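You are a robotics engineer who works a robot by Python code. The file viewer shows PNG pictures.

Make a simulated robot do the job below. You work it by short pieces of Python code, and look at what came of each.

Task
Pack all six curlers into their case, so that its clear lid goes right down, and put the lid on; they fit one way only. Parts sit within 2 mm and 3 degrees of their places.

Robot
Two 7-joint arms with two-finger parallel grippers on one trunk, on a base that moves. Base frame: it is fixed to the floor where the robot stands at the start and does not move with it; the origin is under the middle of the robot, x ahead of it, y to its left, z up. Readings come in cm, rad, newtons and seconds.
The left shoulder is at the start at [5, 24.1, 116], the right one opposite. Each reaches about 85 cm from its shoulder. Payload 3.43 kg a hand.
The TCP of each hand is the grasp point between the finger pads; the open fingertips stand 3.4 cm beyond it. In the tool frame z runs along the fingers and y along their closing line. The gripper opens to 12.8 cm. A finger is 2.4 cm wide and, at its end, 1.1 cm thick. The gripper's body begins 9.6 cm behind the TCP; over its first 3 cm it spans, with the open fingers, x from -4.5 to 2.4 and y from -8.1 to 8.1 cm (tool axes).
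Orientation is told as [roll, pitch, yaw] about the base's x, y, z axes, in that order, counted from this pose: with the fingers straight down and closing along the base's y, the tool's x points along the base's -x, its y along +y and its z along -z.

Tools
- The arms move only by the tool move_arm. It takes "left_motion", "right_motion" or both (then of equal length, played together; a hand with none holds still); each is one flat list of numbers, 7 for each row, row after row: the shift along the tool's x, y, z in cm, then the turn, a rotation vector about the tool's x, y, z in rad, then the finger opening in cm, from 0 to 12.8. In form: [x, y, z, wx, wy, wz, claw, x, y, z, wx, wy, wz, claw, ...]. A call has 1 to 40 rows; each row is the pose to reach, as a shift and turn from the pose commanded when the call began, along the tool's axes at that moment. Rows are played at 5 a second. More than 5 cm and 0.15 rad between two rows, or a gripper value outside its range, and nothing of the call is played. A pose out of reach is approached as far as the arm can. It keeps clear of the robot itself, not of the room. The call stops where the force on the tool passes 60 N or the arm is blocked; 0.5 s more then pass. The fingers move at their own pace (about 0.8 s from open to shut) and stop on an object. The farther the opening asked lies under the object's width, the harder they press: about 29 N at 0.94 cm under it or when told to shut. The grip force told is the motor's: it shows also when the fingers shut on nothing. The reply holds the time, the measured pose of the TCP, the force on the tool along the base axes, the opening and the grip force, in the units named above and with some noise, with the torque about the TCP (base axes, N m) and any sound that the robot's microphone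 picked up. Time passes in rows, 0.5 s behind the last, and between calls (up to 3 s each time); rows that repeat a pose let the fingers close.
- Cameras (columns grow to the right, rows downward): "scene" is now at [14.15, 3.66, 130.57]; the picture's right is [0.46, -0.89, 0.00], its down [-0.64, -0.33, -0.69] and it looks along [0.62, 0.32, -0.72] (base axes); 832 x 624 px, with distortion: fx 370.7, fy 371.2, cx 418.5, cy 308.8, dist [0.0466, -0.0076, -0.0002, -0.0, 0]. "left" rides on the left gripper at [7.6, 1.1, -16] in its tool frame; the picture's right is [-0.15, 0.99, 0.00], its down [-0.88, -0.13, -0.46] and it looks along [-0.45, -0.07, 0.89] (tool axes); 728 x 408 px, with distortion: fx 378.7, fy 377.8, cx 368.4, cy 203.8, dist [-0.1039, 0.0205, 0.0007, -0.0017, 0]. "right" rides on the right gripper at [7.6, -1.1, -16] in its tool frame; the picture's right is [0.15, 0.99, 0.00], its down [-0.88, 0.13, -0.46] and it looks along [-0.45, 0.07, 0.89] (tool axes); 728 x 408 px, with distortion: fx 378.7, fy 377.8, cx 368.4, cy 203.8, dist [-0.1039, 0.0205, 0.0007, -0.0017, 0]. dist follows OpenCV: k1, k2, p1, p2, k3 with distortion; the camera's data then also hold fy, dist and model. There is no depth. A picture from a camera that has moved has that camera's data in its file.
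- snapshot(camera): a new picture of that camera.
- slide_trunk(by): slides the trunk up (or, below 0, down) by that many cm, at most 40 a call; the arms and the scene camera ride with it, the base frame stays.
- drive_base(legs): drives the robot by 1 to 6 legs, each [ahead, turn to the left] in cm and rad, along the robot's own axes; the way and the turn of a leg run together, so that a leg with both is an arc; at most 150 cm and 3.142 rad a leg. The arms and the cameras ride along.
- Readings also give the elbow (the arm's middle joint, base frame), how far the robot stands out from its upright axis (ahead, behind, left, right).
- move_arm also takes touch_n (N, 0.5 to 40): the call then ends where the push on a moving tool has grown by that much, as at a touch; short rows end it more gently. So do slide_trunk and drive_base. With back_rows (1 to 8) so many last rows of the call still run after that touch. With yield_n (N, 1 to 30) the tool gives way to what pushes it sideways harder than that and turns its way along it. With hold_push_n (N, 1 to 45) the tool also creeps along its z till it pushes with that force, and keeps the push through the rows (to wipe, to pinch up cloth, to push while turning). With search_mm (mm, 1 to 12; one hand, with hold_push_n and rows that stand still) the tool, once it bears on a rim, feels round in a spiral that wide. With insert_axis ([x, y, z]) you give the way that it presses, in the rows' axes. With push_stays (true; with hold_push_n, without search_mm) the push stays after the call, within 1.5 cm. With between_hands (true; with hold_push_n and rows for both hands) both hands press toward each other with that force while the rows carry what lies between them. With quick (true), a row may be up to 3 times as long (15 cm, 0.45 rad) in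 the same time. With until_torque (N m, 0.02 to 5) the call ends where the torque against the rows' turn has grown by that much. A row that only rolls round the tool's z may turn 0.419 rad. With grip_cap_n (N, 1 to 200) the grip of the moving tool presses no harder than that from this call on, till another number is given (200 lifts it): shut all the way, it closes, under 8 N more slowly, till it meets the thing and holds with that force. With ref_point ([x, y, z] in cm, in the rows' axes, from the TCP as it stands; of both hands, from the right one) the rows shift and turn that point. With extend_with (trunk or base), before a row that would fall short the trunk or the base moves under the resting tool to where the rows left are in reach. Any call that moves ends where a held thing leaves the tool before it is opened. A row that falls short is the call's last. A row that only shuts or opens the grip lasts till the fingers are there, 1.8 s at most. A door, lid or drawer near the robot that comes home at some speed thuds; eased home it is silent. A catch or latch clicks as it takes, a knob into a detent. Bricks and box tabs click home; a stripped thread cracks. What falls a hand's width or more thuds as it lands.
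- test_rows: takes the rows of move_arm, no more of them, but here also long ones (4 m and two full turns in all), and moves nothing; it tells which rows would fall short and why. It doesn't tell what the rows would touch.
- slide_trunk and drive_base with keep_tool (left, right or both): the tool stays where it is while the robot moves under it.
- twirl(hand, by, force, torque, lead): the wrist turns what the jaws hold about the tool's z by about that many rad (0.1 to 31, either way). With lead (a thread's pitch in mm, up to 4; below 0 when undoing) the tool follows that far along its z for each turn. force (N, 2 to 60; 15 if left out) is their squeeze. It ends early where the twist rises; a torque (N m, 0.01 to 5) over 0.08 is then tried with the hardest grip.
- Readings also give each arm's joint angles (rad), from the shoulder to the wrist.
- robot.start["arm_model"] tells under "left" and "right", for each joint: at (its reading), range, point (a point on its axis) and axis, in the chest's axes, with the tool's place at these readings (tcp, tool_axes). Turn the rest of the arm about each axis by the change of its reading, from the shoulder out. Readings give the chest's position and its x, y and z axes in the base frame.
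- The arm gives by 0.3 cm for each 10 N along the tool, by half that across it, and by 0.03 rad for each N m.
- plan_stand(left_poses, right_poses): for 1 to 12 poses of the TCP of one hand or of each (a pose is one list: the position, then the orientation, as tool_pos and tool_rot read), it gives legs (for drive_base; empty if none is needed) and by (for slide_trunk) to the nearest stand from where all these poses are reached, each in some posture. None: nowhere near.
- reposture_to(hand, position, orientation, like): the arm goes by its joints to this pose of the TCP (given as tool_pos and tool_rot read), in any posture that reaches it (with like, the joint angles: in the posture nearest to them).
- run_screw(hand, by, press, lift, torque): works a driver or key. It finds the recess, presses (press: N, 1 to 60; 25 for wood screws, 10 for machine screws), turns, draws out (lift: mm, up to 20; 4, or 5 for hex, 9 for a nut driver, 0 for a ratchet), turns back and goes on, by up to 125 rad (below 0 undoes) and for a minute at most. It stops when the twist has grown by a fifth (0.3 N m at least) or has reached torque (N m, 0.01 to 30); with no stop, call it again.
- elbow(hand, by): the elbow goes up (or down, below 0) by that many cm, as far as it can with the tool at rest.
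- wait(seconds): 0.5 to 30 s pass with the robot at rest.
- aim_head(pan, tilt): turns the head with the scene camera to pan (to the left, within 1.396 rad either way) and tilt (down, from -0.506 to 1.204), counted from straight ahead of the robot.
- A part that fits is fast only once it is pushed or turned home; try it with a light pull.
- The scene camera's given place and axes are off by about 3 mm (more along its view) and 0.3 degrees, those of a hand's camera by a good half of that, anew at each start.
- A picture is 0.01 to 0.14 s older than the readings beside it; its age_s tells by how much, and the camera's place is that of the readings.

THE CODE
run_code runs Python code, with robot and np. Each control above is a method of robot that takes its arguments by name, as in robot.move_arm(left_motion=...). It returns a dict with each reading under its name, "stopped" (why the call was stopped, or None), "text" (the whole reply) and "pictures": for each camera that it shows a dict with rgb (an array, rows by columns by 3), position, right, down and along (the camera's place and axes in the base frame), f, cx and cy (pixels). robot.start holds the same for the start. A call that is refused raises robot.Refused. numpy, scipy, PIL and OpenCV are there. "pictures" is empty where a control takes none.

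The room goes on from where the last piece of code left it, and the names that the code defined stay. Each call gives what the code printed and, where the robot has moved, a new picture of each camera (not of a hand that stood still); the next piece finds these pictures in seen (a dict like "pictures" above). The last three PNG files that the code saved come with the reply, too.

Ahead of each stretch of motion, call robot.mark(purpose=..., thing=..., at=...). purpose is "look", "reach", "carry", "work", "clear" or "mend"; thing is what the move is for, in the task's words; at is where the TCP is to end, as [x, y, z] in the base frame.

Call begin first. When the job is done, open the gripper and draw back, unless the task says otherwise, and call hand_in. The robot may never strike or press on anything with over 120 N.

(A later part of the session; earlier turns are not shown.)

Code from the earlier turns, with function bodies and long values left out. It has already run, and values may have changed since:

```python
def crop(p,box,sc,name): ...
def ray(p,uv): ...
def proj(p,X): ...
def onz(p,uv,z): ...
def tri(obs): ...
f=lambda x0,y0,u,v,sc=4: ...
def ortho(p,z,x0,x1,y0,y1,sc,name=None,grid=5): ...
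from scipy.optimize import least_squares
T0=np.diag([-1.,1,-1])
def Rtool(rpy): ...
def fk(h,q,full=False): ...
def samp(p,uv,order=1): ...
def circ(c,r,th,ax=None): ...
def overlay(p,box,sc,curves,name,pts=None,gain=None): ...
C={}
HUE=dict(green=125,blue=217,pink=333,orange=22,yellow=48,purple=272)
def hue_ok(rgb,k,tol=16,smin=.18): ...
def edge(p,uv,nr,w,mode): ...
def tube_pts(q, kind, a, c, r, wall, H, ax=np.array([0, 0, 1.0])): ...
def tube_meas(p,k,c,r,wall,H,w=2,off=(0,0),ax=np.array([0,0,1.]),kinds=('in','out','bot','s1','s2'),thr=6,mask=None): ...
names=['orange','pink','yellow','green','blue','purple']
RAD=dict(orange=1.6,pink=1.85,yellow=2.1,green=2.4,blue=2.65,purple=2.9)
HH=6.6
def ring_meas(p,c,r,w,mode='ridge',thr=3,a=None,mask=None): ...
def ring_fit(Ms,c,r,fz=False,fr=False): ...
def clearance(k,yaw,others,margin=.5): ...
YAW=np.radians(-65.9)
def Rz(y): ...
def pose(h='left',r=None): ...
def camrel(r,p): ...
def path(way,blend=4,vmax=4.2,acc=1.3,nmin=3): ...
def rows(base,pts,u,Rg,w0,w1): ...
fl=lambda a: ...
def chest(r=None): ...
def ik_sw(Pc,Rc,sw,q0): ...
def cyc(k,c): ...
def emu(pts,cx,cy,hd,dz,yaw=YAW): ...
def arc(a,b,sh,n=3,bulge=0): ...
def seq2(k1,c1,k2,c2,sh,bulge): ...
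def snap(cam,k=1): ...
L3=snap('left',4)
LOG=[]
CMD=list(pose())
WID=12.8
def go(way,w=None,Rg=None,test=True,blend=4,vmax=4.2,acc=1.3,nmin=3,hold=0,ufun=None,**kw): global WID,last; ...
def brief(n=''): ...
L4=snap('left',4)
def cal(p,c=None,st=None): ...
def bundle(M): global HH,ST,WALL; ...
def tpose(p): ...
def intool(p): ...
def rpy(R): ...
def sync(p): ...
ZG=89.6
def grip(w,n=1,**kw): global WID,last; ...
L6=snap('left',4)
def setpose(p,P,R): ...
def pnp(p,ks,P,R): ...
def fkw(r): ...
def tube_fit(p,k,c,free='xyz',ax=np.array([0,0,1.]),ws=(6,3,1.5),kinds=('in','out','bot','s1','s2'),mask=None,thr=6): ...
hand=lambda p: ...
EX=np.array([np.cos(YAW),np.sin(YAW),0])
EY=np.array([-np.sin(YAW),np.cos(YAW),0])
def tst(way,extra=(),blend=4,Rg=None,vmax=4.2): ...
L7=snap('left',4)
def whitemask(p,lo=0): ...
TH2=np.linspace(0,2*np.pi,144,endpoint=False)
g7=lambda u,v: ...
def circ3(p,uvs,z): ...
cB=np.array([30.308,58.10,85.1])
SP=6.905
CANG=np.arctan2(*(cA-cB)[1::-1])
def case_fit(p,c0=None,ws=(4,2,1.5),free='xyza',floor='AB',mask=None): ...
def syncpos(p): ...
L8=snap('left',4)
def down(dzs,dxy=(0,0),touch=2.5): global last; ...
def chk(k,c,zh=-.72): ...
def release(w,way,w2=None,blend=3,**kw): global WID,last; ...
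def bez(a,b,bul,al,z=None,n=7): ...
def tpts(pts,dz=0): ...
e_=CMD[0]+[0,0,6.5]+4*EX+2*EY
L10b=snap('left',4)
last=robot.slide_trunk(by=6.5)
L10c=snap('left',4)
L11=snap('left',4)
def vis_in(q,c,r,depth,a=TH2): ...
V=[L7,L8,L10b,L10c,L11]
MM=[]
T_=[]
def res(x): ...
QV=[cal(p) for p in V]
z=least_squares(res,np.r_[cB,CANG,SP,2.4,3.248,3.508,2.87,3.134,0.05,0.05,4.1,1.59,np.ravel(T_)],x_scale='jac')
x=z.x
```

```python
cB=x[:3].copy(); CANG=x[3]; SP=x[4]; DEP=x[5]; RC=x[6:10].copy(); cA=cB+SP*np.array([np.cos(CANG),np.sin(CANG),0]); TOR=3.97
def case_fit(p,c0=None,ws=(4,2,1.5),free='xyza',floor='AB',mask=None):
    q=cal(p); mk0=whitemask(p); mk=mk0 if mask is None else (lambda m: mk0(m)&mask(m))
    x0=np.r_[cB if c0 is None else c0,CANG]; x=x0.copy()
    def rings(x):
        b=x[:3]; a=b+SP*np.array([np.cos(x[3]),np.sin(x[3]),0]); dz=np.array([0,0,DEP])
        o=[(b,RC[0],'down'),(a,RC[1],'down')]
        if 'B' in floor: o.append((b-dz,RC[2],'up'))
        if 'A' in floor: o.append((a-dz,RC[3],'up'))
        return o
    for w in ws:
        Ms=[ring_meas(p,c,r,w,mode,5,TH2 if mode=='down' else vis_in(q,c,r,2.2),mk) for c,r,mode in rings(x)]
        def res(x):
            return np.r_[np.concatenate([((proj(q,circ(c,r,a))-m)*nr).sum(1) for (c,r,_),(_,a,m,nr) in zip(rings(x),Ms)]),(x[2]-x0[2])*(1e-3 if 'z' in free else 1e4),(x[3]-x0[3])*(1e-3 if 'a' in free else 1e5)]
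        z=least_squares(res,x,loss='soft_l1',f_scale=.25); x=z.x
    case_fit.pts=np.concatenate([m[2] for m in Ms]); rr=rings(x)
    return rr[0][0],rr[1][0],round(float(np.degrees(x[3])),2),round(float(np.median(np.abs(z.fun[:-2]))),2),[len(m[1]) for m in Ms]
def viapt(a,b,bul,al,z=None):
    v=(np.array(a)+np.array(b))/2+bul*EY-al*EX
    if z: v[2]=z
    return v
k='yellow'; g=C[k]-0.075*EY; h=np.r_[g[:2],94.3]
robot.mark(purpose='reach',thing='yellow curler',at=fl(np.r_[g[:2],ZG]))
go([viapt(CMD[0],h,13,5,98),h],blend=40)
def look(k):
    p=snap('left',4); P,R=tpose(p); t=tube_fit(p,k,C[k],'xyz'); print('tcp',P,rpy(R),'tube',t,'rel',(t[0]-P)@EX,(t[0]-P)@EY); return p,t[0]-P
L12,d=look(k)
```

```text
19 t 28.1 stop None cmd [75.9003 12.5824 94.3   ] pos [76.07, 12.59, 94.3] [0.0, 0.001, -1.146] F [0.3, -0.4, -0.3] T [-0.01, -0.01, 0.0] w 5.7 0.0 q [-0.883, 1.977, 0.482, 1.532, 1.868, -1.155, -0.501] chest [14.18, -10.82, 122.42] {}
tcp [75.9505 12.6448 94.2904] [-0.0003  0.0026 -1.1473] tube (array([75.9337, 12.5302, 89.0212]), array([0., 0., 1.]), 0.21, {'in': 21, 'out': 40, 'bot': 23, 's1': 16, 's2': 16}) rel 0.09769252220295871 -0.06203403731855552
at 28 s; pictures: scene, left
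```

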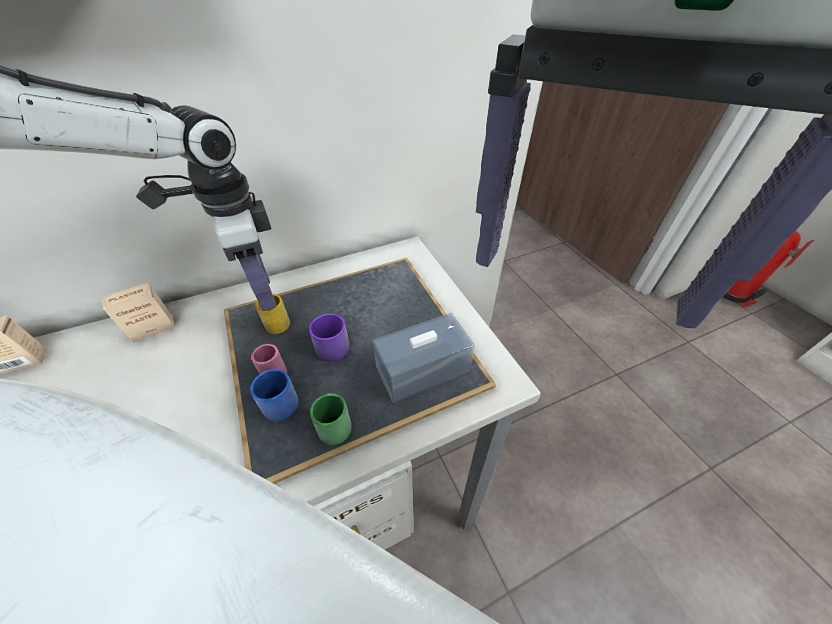

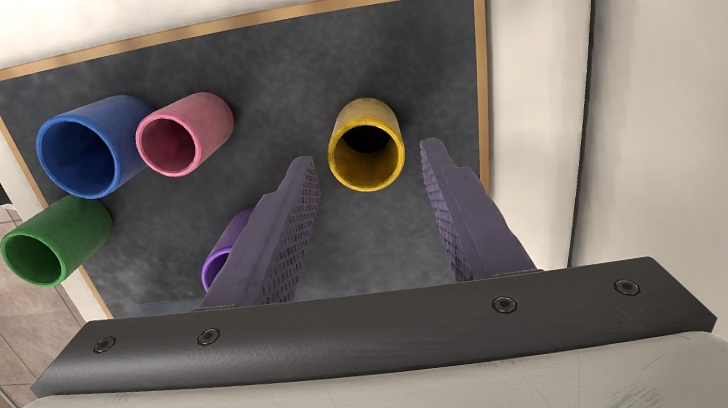

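```python
HUE['yellow']=45
def take(k,d):
    t=CMD[0]+d-0.075*EY+[0,0,.65]
    go([np.r_[t[:2],CMD[0][2]-1.2],t],blend=1.2,acc=.8)
    grip(0,grip_cap_n=14)
    p=snap('left',4); print(tube_fit(hand(p),k,[0,0.07,-.7],'xyzt')); h=tube_fit(hand(p),k,[0,0.07,-.7],'xyz'); print(h,tpose(p)[0],rpy(tpose(p)[1])); return p,h[0]
L13,HP=take('yellow',d)
a=np.r_[CMD[0][:2],97.5]; tgt=np.r_[(cB-0.075*EY)[:2],97.2]
for bul,al in [(8,5),(11,5),(14,5),(18,5)]:
    print(bul,al,tst([a,viapt(a,tgt,bul,al,99),tgt],[np.r_[cB[:2],93],np.r_[cB[:2],89.5],np.r_[cB[:2],96]],[(3,5),(40,40)]))
```

```text
5 t 29.4 stop None cmd [75.8151 12.4373 89.6808] pos [75.92, 12.59, 89.65] [0.0, 0.001, -1.148] F [0.1, 0.7, -0.2] T [-0.03, 0.03, 0.01] w 5.7 0.1 q [-0.993, 2.037, 0.429, 1.503, 1.913, -1.0, -0.515] chest [14.1, -10.91, 122.48] {}
 t 30.6 stop None cmd [75.8151 12.4373 89.6808] pos [75.92, 12.59, 89.65] [0.0, 0.001, -1.148] F [-0.4, 0.8, 0.3] T [-0.01, 0.02, -0.02] w 4.45 13.2 q [-0.993, 2.037, 0.429, 1.503, 1.913, -1.0, -0.515] chest [14.1, -10.91, 122.48] {'left_mean force': [0.01, 0.03, 0.11], 'right_mean force': [-0.01, 0.15, 0.15]}
(array([-0.0005,  0.0848, -0.6456]), array([-0.0058,  0.0009,  1.    ]), 0.16, {'in': 56, 'out': 30, 'bot': 24, 's1': 16, 's2': 13})
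(array([ 0.0316,  0.0792, -0.6873]), array([0., 0., 1.]), 0.2, {'in': 56, 'out': 31, 'bot': 24, 's1': 16, 's2': 13}) [75.9573 12.4636 89.7999] [-0.0002  0.0014 -1.1489]
8 5 ('every row is in reach', 24)
11 5 ('every row is in reach', 24)
14 5 ('every row is in reach', 24)
18 5 ('every row is in reach', 25)
at 31 s; pictures: scene, left
```

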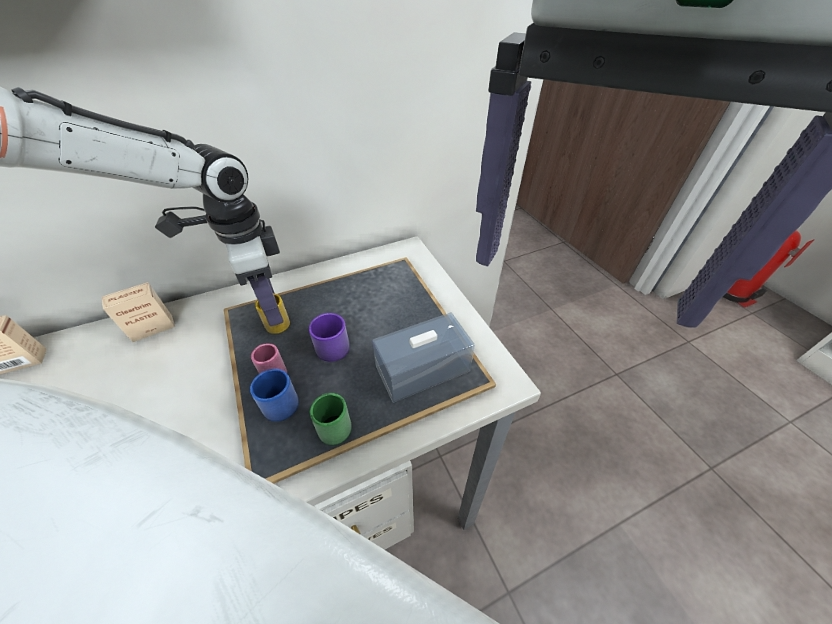

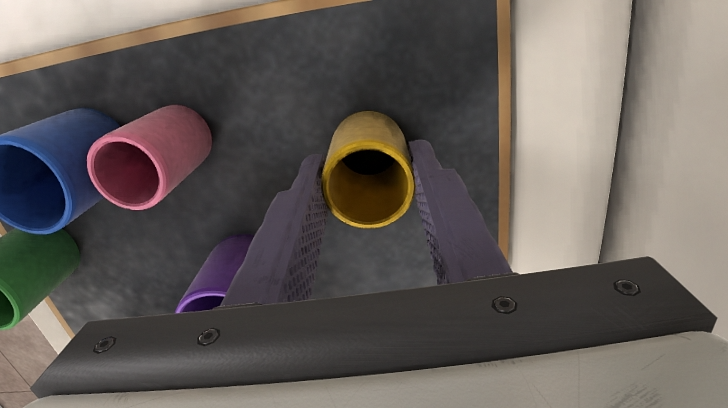

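```python
robot.mark(purpose='carry',thing='yellow curler',at=fl(np.r_[tgt[:2],89.9]))
go([a,viapt(a,tgt,13,5,99),tgt],blend=[(3,5),(40,40)])
def chk(k,c,floor='A',show=False):
    p=snap('left',4); P,R=tpose(p); cf=case_fit(p,floor=floor); cc=cf['BA'.index(c)]
    h=tube_fit(hand(p),k,HP,'xy',ws=(3,1.5)); top=P+R@T0@HP; bot=P+R@T0@(HP-[0,0,6.33]); d=bot-cc
    print('tcp',P,rpy(R),'\ncase',cf,'\nheld now',h,'was',HP,'\nbottom-collar EX %.3f EY %.3f'%(d@EX,d@EY),'to go down %.2f'%(top[2]-cc[2]-TOR))
    if show: overlay(cal(p),(260,0,450,230),5,[],'a.png',np.r_[case_fit.pts,tube_fit.pts],gain=(0,300))
    d[2]=top[2]-cc[2]-TOR
    return p,d
L14,d=chk('yellow','B',show=True)
```

```text
21 t 35.3 stop None cmd [30.2186 58.1914 97.2   ] pos [30.37, 58.34, 97.21] [0.0, -0.001, -1.149] F [0.3, -0.2, -0.4] T [-0.01, -0.04, 0.0] w 4.45 13.6 q [-1.14, 0.478, 1.836, 1.349, 1.066, -1.908, -2.122] chest [14.1, -10.91, 122.46] {}
tcp [30.2623 58.3293 97.4946] [-0.0003  0.0008 -1.1513] 
case (array([30.2034, 58.2865, 85.4699]), array([27.3506, 64.5238, 85.4699]), 114.58, 0.11, [78, 94, 99]) 
held now (array([ 0.0292,  0.0777, -0.6873]), array([0., 0., 1.]), 0.26, {'in': 51, 'out': 37, 'bot': 23, 's1': 16, 's2': 12}) was [ 0.0316  0.0792 -0.6873] 
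bottom-collar EX 0.011 EY 0.148 to go down 7.37
at 35 s; pictures: scene, left, a.png
```

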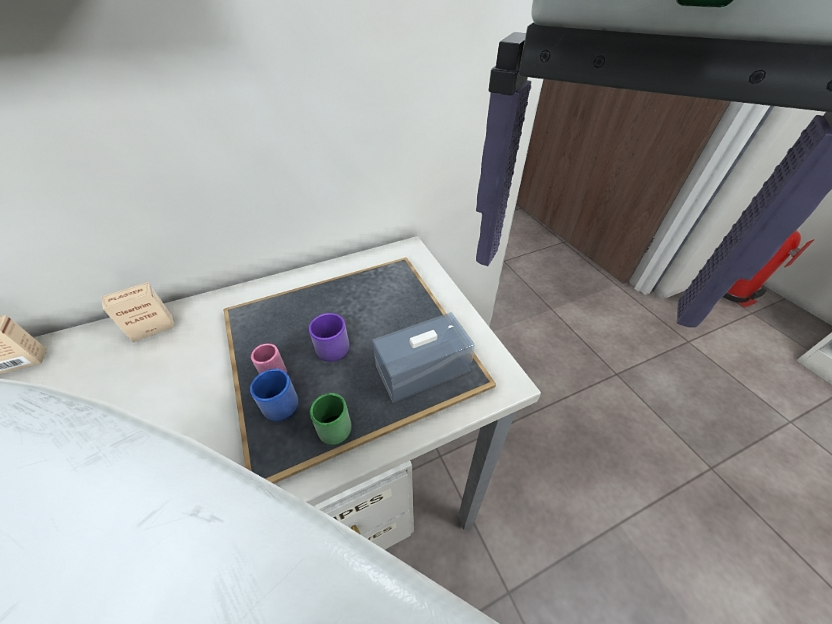

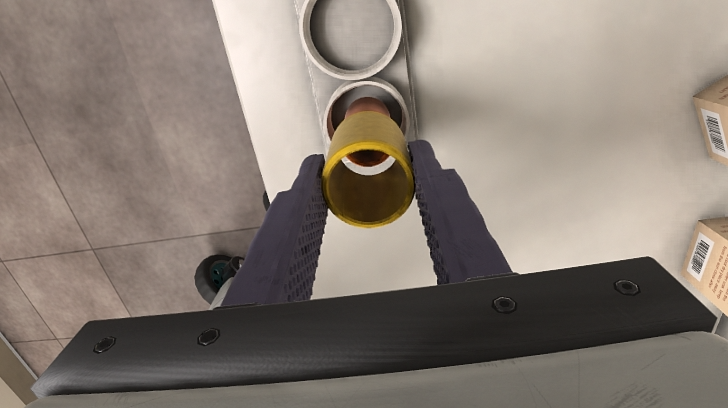

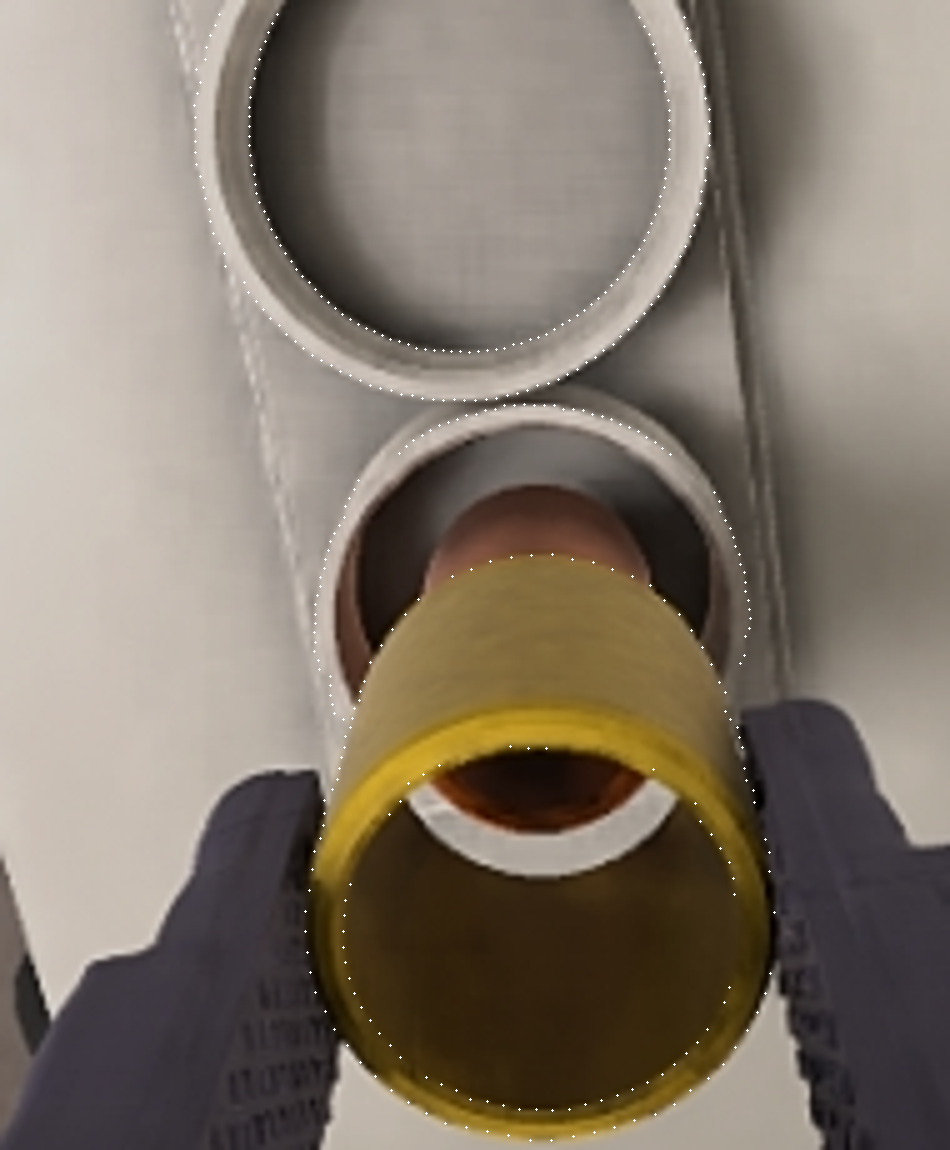

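```python
def insert(d,entry=(0,0),final=(0,0),touch=4):
    global last
    D=d[2]; dz=np.r_[.2,np.arange(.5,D-.5,.48),D-.4,D-.2,D-.05,D+.1,D+.25,D+.4,D+.55]
    u=np.clip((dz-2)/(D-3.5),0,1)[:,None] if D>5 else np.ones((len(dz),1)); o=np.array(entry)*(1-u)+np.array(final)*u
    pts=CMD[0]-np.r_[d[:2],0]+o[:,:1]*EX+o[:,1:]*EY-np.outer(dz,[0,0,1])
    rw=rows(CMD,pts,np.ones(len(pts)),CMD[1],WID,WID); z0=last['left_tool_pos'][2]
    t_=robot.test_rows(left_motion=fl(rw))['text']
    if 'every row' not in t_: raise RuntimeError(t_)
    last=robot.move_arm(left_motion=fl(rw),touch_n=touch); went=z0-last['left_tool_pos'][2]
    CMD[0]=np.array([np.interp(went,dz,pts[:,j]) for j in range(3)]) if last['stopped'] else pts[-1].copy()
    LOG.append((last,CMD[0].copy())); brief(len(rw)); print('went',round(went,2),'of',round(D,2))
robot.mark(purpose='carry',thing='yellow curler',at=fl(CMD[0]-d))
insert(d,(.08,.02),(.02,-.01))
L15,d=chk('yellow','B',show=True)
```

```text
22 t 40.0 stop stopped in row 21 (left hand): the force on the tool changed by as much as was asked; the commanded pose now lies on the row's line, as far along as the tool got cmd [30.0777 58.1189 90.01  ] pos [30.15, 58.3, 90.02] [0.0, -0.001, -1.149] F [0.8, -0.9, 0.5] T [0.04, 0.01, 0.01] w 4.45 13.5 q [-1.038, 0.431, 1.7, 1.309, 1.004, -1.763, -2.157] chest [14.1, -10.92, 122.46] {}
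went 7.19 of 7.37
tcp [30.166  58.1499 89.8889] [-0.0007  0.0016 -1.1507] 
case (array([30.3542, 58.2407, 85.2611]), array([27.4944, 64.4747, 85.2611]), 114.64, 0.11, [48, 90, 94]) 
held now (array([ 0.0102,  0.0822, -0.6873]), array([0., 0., 1.]), 0.25, {'in': 6, 'out': 36, 'bot': 21, 's1': 14, 's2': 14}) was [ 0.0316  0.0792 -0.6873] 
bottom-collar EX 0.027 EY -0.135 to go down -0.03
at 40 s; pictures: scene, left, a.png
```

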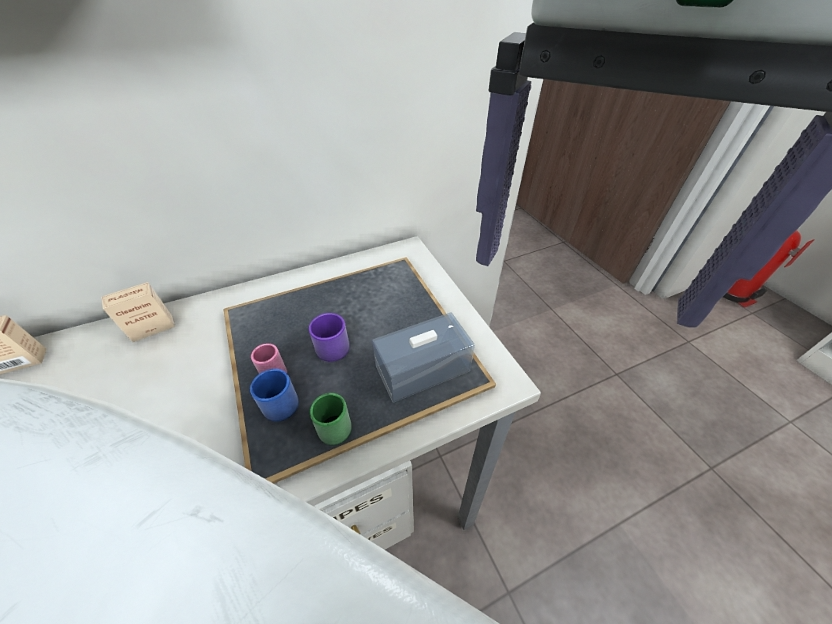

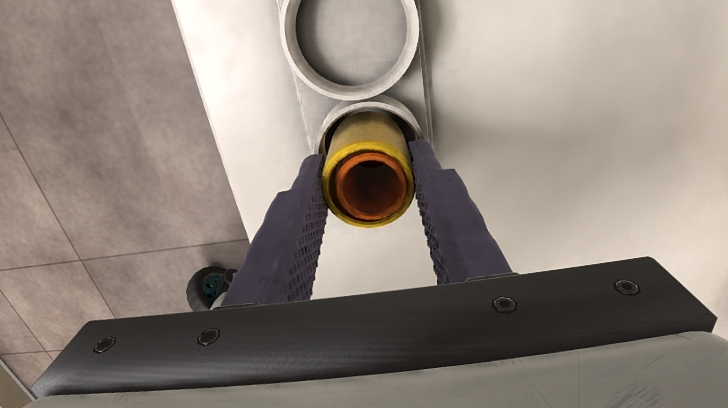

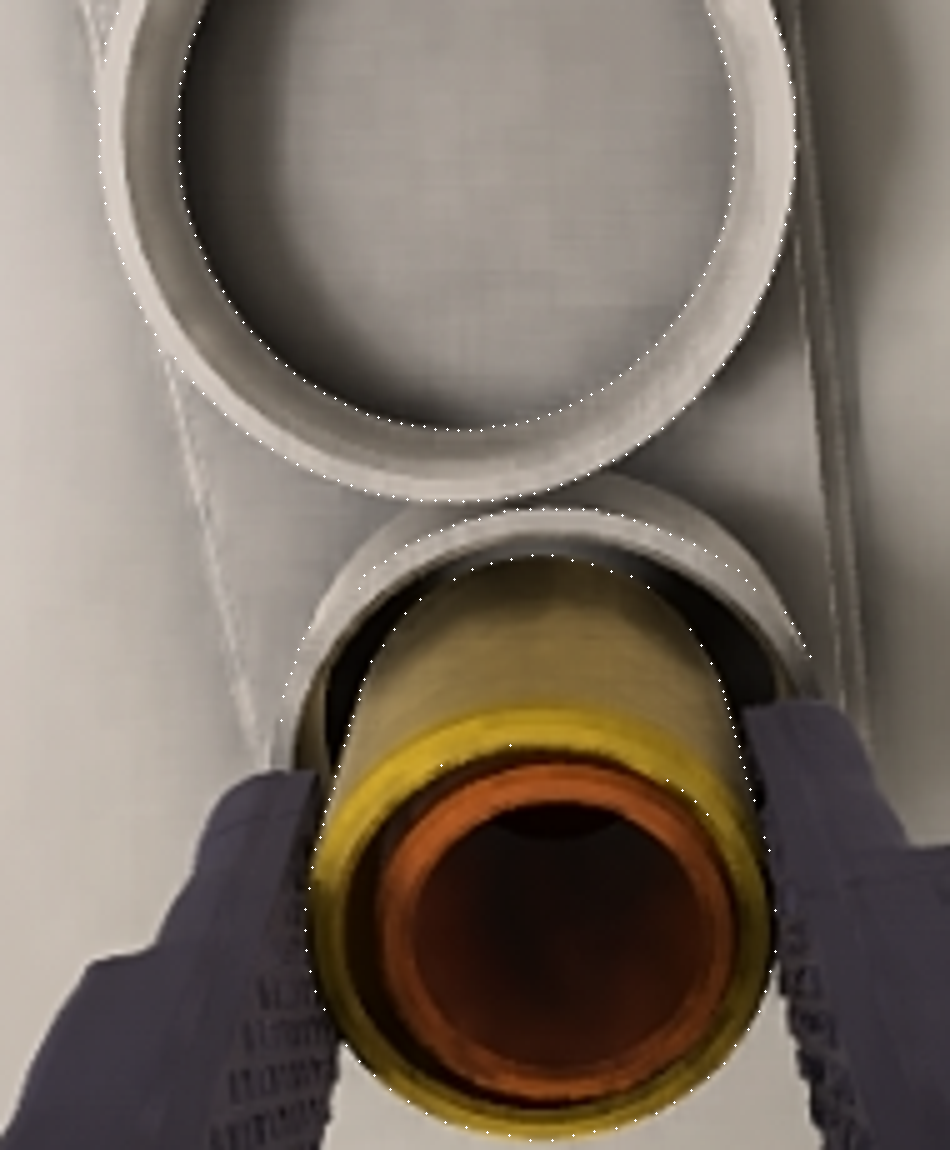

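```python
def nudge(v):
    go([CMD[0]+v],nmin=2)
nudge(0.13*EY-0.02*EX+[0,0,.03])
L16,d=chk('yellow','B',show=True)
```

```text
2 t 40.6 stop None cmd [30.1882 58.1903 90.04  ] pos [30.22, 58.22, 89.94] [0.0, -0.001, -1.149] F [-1.0, -0.1, -0.2] T [0.03, 0.03, -0.01] w 4.45 13.3 q [-1.038, 0.438, 1.698, 1.304, 1.002, -1.761, -2.155] chest [14.1, -10.91, 122.46] {}
tcp [30.3079 58.2191 90.0008] [-0.0003  0.0013 -1.1501] 
case (array([30.3264, 58.2113, 85.3788]), array([27.458 , 64.4414, 85.3788]), 114.72, 0.11, [44, 89, 95]) 
held now (array([ 0.0055,  0.0791, -0.6873]), array([0., 0., 1.]), 0.27, {'in': 5, 'out': 35, 'bot': 19, 's1': 16, 's2': 15}) was [ 0.0316  0.0792 -0.6873] 
bottom-collar EX 0.008 EY 0.063 to go down -0.04
at 41 s; pictures: scene, a.png
```

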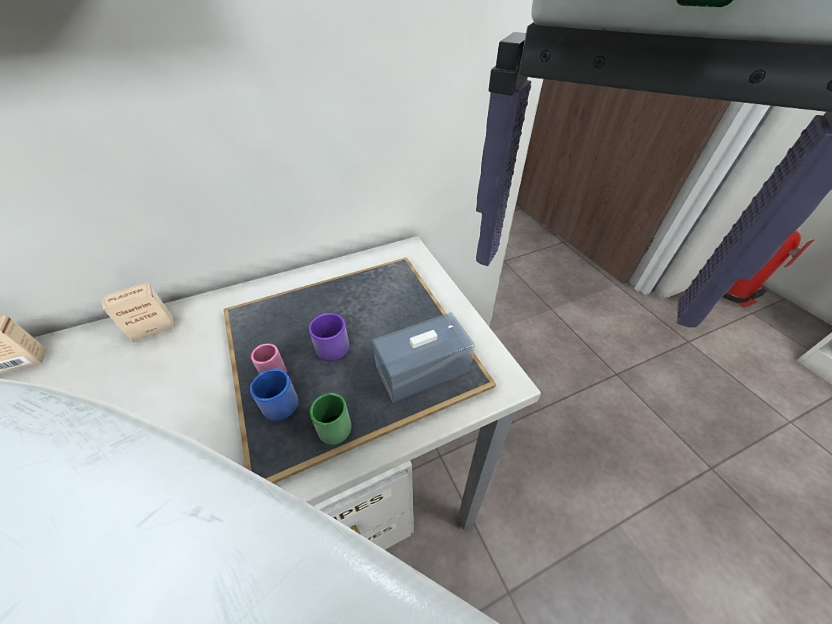

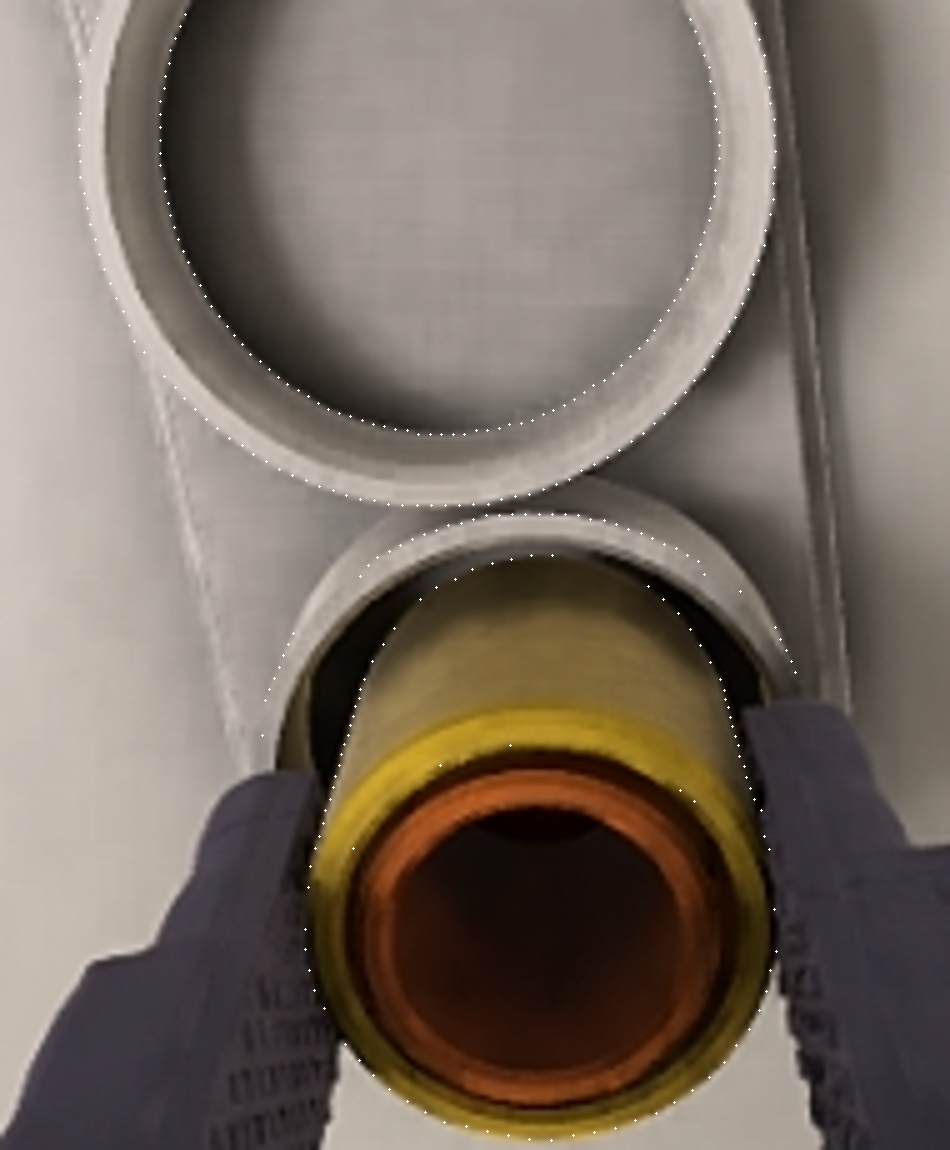

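```python
robot.mark(purpose='clear',thing='yellow curler',at=fl(CMD[0]+[0,0,6]))
grip(6.7)
def nest(ks,c,p=None,floor='A'):
    p=snap('left',4) if p is None else p; cf=case_fit(p,floor=floor); cc=cf['BA'.index(c)]; print(cf); pts=[case_fit.pts]
    for k in ks:
        t=cc+[0,0,TOR]; r=RAD[k]-.21
        for w in (3,2):
            m=ring_meas(p,t,r,w,'ridge',1.5,TH2,lambda m:hue_ok(samp(p,m),k)); t,r,e,nn=ring_fit([m],t,r,fz=True)
        print(k,'EX %.3f EY %.3f r %.3f'%((t-cc)@EX,(t-cc)@EY,r),round(e,2),nn); pts.append(m[2])
    t=tube_fit(p,ks[-1],cc+[0,0,TOR],'xy',kinds=('out','s1','s2'),ws=(3,1.5)); print('outer',t,'EX %.3f EY %.3f'%((t[0]-cc)@EX,(t[0]-cc)@EY))
    overlay(cal(p),(260,0,450,250),5,[],'a.png',np.concatenate(pts),gain=(0,280)); return p
L17=nest(['orange','yellow'],'B')
def fly_to(k,buls=((14,5),(18,5),(22,5),(26,5))):
    g=C[k]-0.075*EY; h=np.r_[g[:2],94.3]; a=np.r_[CMD[0][:2],96.8]
    robot.mark(purpose='reach',thing=k+' curler',at=fl(np.r_[g[:2],ZG]))
    for bul,al in buls:
        way=[a,viapt(a,h,bul,al,98),h]; t_=tst(way,[np.r_[g[:2],ZG],np.r_[g[:2],98]],[(2.5,4),(40,40)]); print(bul,al,t_)
        if 'every row' in t_[0]: go(way,blend=[(2.5,4),(40,40)]); return look(k)
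    raise RuntimeError('no path')
L18,d=fly_to('blue',((18,5),(22,5),(26,5)))
```

```text
t 41.4 stop None cmd [30.1882 58.1903 90.04  ] pos [30.23, 58.21, 89.95] [0.0, -0.001, -1.149] F [-1.2, -0.3, -0.2] T [0.0, -0.02, -0.02] w 6.74 0.0 q [-1.038, 0.438, 1.698, 1.304, 1.002, -1.761, -2.155] chest [14.1, -10.91, 122.46] {'left_mean force': [0.1, -0.14, -0.03], 'right_mean force': [0.03, -0.01, -0.03]}
(array([30.2963, 58.2105, 85.3863]), array([27.4439, 64.4479, 85.3863]), 114.57, 0.12, [55, 89, 94])
orange EX 0.118 EY -0.071 r 1.545 0.31 140
yellow EX -0.004 EY 0.108 r 1.944 0.19 125
outer (array([30.395 , 58.2747, 89.3563]), array([0., 0., 1.]), 0.18, {'out': 38, 's1': 9, 's2': 11}) EX -0.018 EY 0.116
18 5 ('every row is in reach', 22)
20 t 45.7 stop None cmd [58.6437  7.7178 94.3   ] pos [58.56, 7.88, 94.1] [0.002, 0.006, -1.15] F [-0.8, 0.3, 0.4] T [-0.02, 0.0, -0.02] w 6.74 0.1 q [-0.663, 1.573, 0.478, 2.274, 1.45, -1.435, 0.047] chest [14.1, -10.92, 122.47] {}
tcp [58.6241  7.8665 94.0622] [ 0.0034  0.0058 -1.1512] tube (array([58.7669,  7.6313, 88.9516]), array([0., 0., 1.]), 0.18, {'in': 52, 'out': 39, 'bot': 19, 's1': 15, 's2': 6}) rel 0.27302946527548927 0.034270827898914814
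at 46 s; pictures: scene, left, a.png
```

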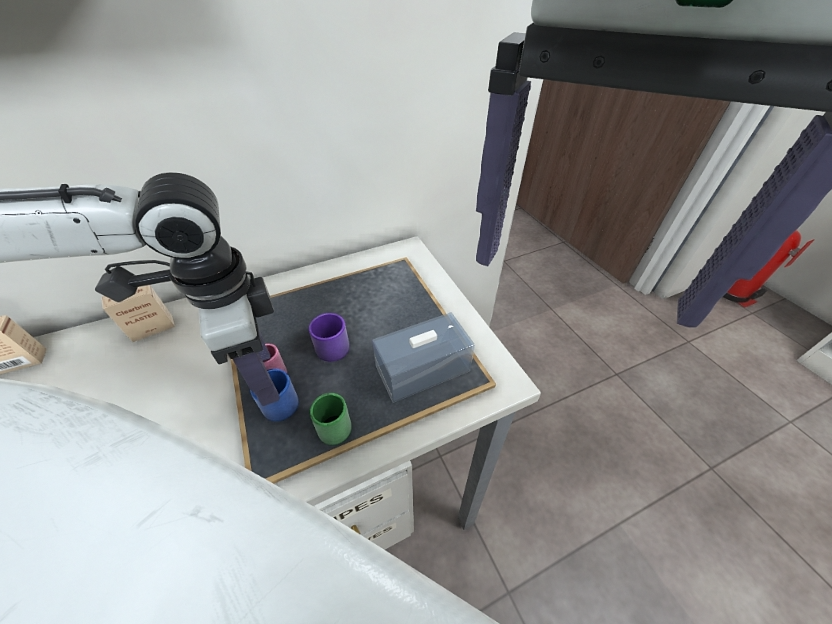

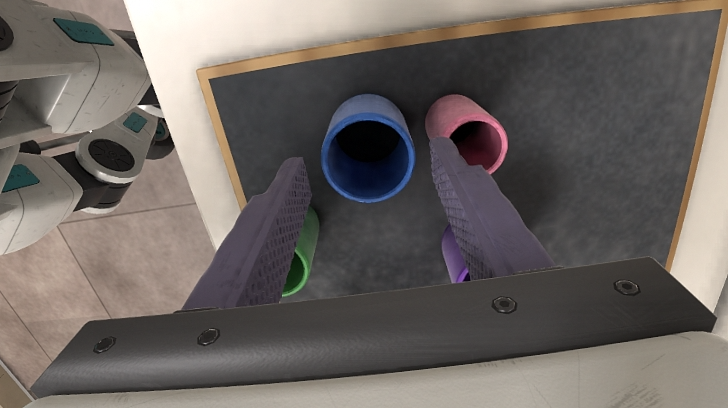

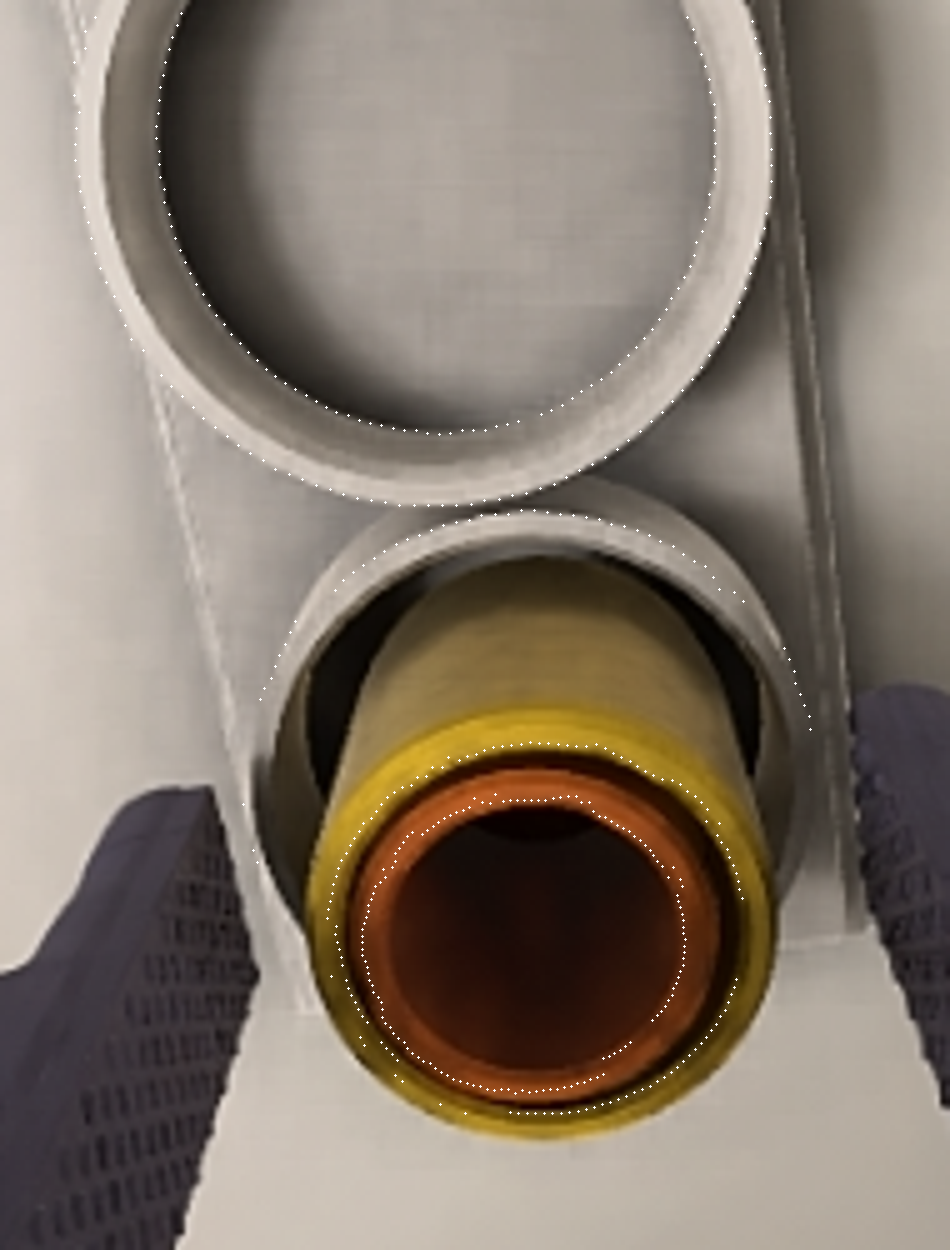

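```python
ys=np.arange(-125,-5,5); print(ys); print(np.round([clearance('blue',np.radians(y),['pink','green','purple'],.6) for y in ys],1))
for k in ['blue','pink','green']: print(k,tube_fit(L18,k,C[k],'xy')[0],C[k])
```

```text
[-125 -120 -115 -110 -105 -100  -95  -90  -85  -80  -75  -70  -65  -60  -55  -50  -45  -40  -35  -30  -25  -20  -15  -10]
[ 2.   1.7  1.4  1.   0.6  0.2 -0.1 -0.4 -0.6 -0.6 -0.5 -0.5 -0.5 -0.5 -0.6 -0.6 -0.4 -0.2  0.2  0.5  1.   1.3  1.7  2. ]
blue [58.7642  7.645  88.9927] [58.7122  7.7484 88.9927]
pink [64.4987 10.0345 88.9927] [64.4318 10.1539 88.9927]
green [54.5657 -1.6045 88.9927] [54.554  -1.516  88.9927]
at 46 s; pictures: none, as the robot has not moved
```

```python
def look(k):
    p=snap('left',4); P,R=tpose(p); t=tube_fit(p,k,C[k],'xyz'); print('tcp',P,rpy(R),'tube',t,'rel',T0@R.T@(t[0]-P)); return p,t[0]-P
def take(k,d):
    global HAX
    t=CMD[0]+d-0.075*CMD[1][:,1]+[0,0,.65]
    go([np.r_[t[:2],CMD[0][2]-.8],t],blend=.8,acc=.8)
    grip(0,grip_cap_n=14)
    p=snap('left',4); P,R=tpose(p); v=T0@R.T@[0,0,1.]; HAX=np.array([v[0],0,1.]); print('vertical in hand',v)
    print(tube_fit(hand(p),k,[0,0.07,-.7],'xyzt')); h=tube_fit(hand(p),k,[0,0.07,-.7],'xyz',ax=HAX); print(h,P,rpy(R)); return p,h[0]
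Rg=Rz(np.radians(-115)); t=CMD[0]+d*.5-0.075*Rg[:,1]; t[2]=93.5
go([t],Rg=Rg,nmin=7,vmax=1,acc=1.3)
L19,d=look('blue')
assert np.linalg.norm(d[:2])<.5
L20,HP=take('blue',d)
```

```text
7 t 47.6 stop None cmd [58.6471  7.6319 93.5   ] pos [58.75, 7.73, 93.26] [-0.004, 0.004, -2.01] F [0.6, -0.5, 0.5] T [0.01, 0.0, 0.02] w 6.74 0.0 q [-0.648, 1.602, 0.422, 2.264, 1.445, -1.388, -0.806] chest [14.1, -10.92, 122.47] {}
tcp [58.6732  7.6772 93.5009] [-0.0044  0.0032 -2.012 ] tube (array([58.574 ,  7.6034, 89.2235]), array([0., 0., 1.]), 0.23, {'in': 50, 'out': 37, 'bot': 10, 's1': 14, 's2': 6}) rel [ 0.1228 -0.0394 -4.2772]
5 t 48.9 stop None cmd [58.48    7.5897 89.8726] pos [58.64, 7.65, 89.61] [-0.002, 0.003, -2.008] F [0.4, -0.6, -0.4] T [-0.01, -0.01, -0.04] w 6.74 0.0 q [-0.749, 1.688, 0.353, 2.236, 1.384, -1.21, -0.763] chest [14.1, -10.92, 122.47] {}
 t 50.1 stop None cmd [58.48    7.5897 89.8726] pos [58.65, 7.66, 89.6] [-0.001, 0.002, -2.008] F [-0.6, 0.6, 0.3] T [0.0, 0.02, 0.02] w 5.41 14.4 q [-0.745, 1.682, 0.351, 2.236, 1.384, -1.21, -0.766] chest [14.1, -10.91, 122.47] {'left_mean force': [0.02, -0.1, 0.04], 'right_mean force': [0.11, -0.26, -0.07]}
vertical in hand [-0.0036 -0.002   1.    ]
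(array([ 0.0031,  0.0769, -0.612 ]), array([-0.0057,  0.0005,  1.    ]), 0.13, {'in': 68, 'out': 31, 'bot': 13, 's1': 7, 's2': 2})
(array([ 0.005 ,  0.0773, -0.6098]), array([-0.0036,  0.    ,  1.    ]), 0.16, {'in': 67, 'out': 31, 'bot': 14, 's1': 7, 's2': 4}) [58.5764  7.759  89.6751] [-0.002   0.0036 -2.0079]
at 50 s; pictures: scene, left
```

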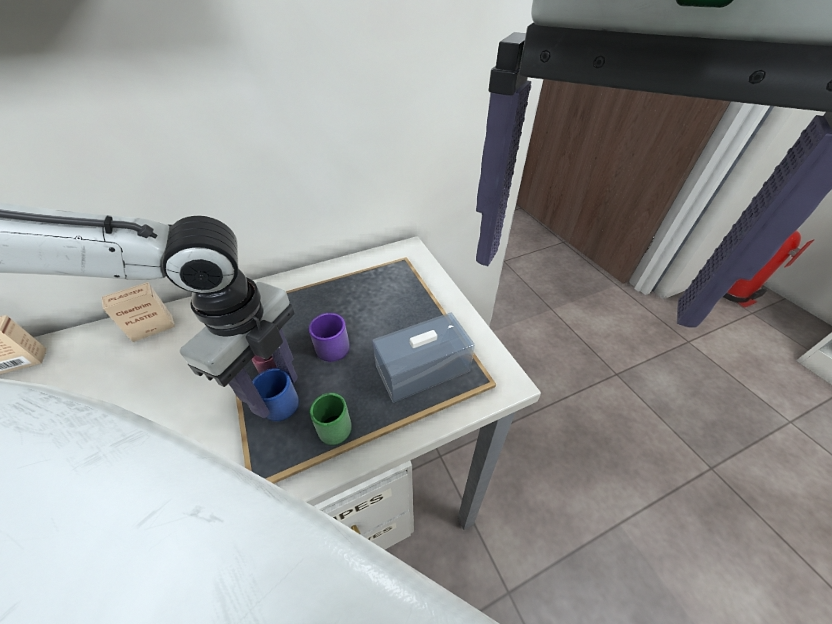

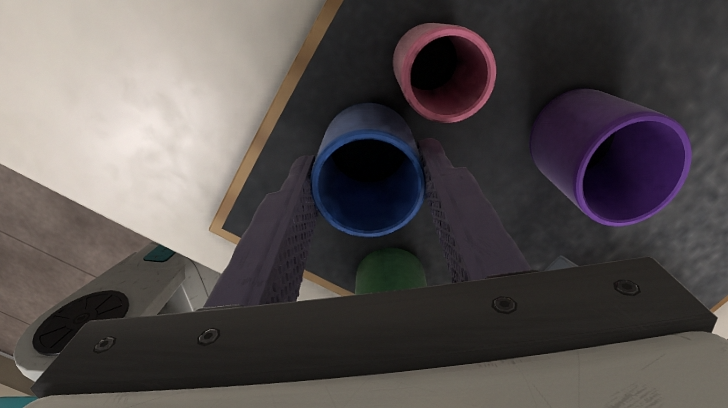

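```python
UF=lambda u:np.clip((u-.1)/.8,0,1)
def tst(way,extra=(),blend=4,Rg=None,vmax=4.2):
    pts,u=path([CMD[0]]+list(way),blend,vmax); u=UF(u)
    if len(extra): pts=np.r_[pts,np.array(extra,float)]; u=np.r_[u,np.ones(len(extra))]
    return robot.test_rows(left_motion=fl(rows(CMD,pts,u,Rz(YAW) if Rg is None else Rg,WID,WID)))['text'].replace('left hand would fall short','').replace(' (1 is at the shoulder)','')[:100],len(pts)
def chk(k,c,floor='A',show=False):
    p=snap('left',4); P,R=tpose(p); cf=case_fit(p,floor=floor); cc=cf['BA'.index(c)]
    h=tube_fit(hand(p),k,HP,'xy',ws=(3,1.5),ax=HAX); top=P+R@T0@HP; bot=P+R@T0@(HP-6.33*HAX); d=bot-cc
    print('tcp',P,rpy(R),'\ncase',cf,'\nheld now',h,'was',HP,'\nbottom-collar EX %.3f EY %.3f'%(d@EX,d@EY),'top EX %.3f EY %.3f'%((top-cc)@EX,(top-cc)@EY),'to go down %.2f'%(top[2]-cc[2]-TOR))
    if show: overlay(cal(p),(260,0,450,250),5,[],'a.png',np.r_[case_fit.pts,tube_fit.pts],gain=(0,280))
    d[2]=top[2]-cc[2]-TOR
    return p,d
def carry(k,c,zh,off=(0,0),buls=((16,5),(20,5),(24,5),(20,10),(24,10),(28,5))):
    cc=cB if c=='B' else cA; bot=HP-6.33*HAX
    tgt=cc+(off[0]-bot[0])*EX+(off[1]-bot[1])*EY; tgt[2]=zh; a=np.r_[CMD[0][:2],99.3]
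    robot.mark(purpose='carry',thing=k+' curler',at=fl(np.r_[tgt[:2],89.9]))
    for bul,al in buls:
        way=[a,viapt(a,tgt,bul,al,99),tgt]; t_=tst(way,[np.r_[tgt[:2],93],np.r_[tgt[:2],89.4],np.r_[tgt[:2],96]],[(2.5,4),(40,40)]); print(bul,al,t_)
        if 'every row' in t_[0]: go(way,Rg=Rz(YAW),blend=[(2.5,4),(40,40)],ufun=UF); return
    raise RuntimeError('no path')
carry('blue','B',97.0,off=(0,-.04))
L21,d=chk('blue','B',show=True)
```

```text
16 5 ('every row is in reach', 24)
21 t 54.7 stop None cmd [30.1687 58.1993 97.    ] pos [30.21, 58.25, 96.85] [0.002, -0.001, -1.148] F [0.0, 0.6, 0.2] T [0.03, 0.01, 0.03] w 5.41 14.0 q [-1.164, 0.466, 1.805, 1.347, 1.105, -1.871, -2.11] chest [14.1, -10.91, 122.52] {}
tcp [30.207  58.3197 96.869 ] [ 0.0031  0.001  -1.149 ] 
case (array([30.3253, 58.3097, 85.2926]), array([27.4731, 64.5472, 85.2926]), 114.57, 0.14, [74, 93, 99]) 
held now (array([-0.0005,  0.0733, -0.6098]), array([-0.0036,  0.    ,  1.    ]), 0.24, {'in': 35, 'out': 37, 'bot': 15, 's1': 13, 's2': 5}) was [ 0.005   0.0773 -0.6098] 
bottom-collar EX -0.037 EY -0.005 top EX -0.053 EY -0.025 to go down 7.00
at 55 s; pictures: scene, left, a.png
```

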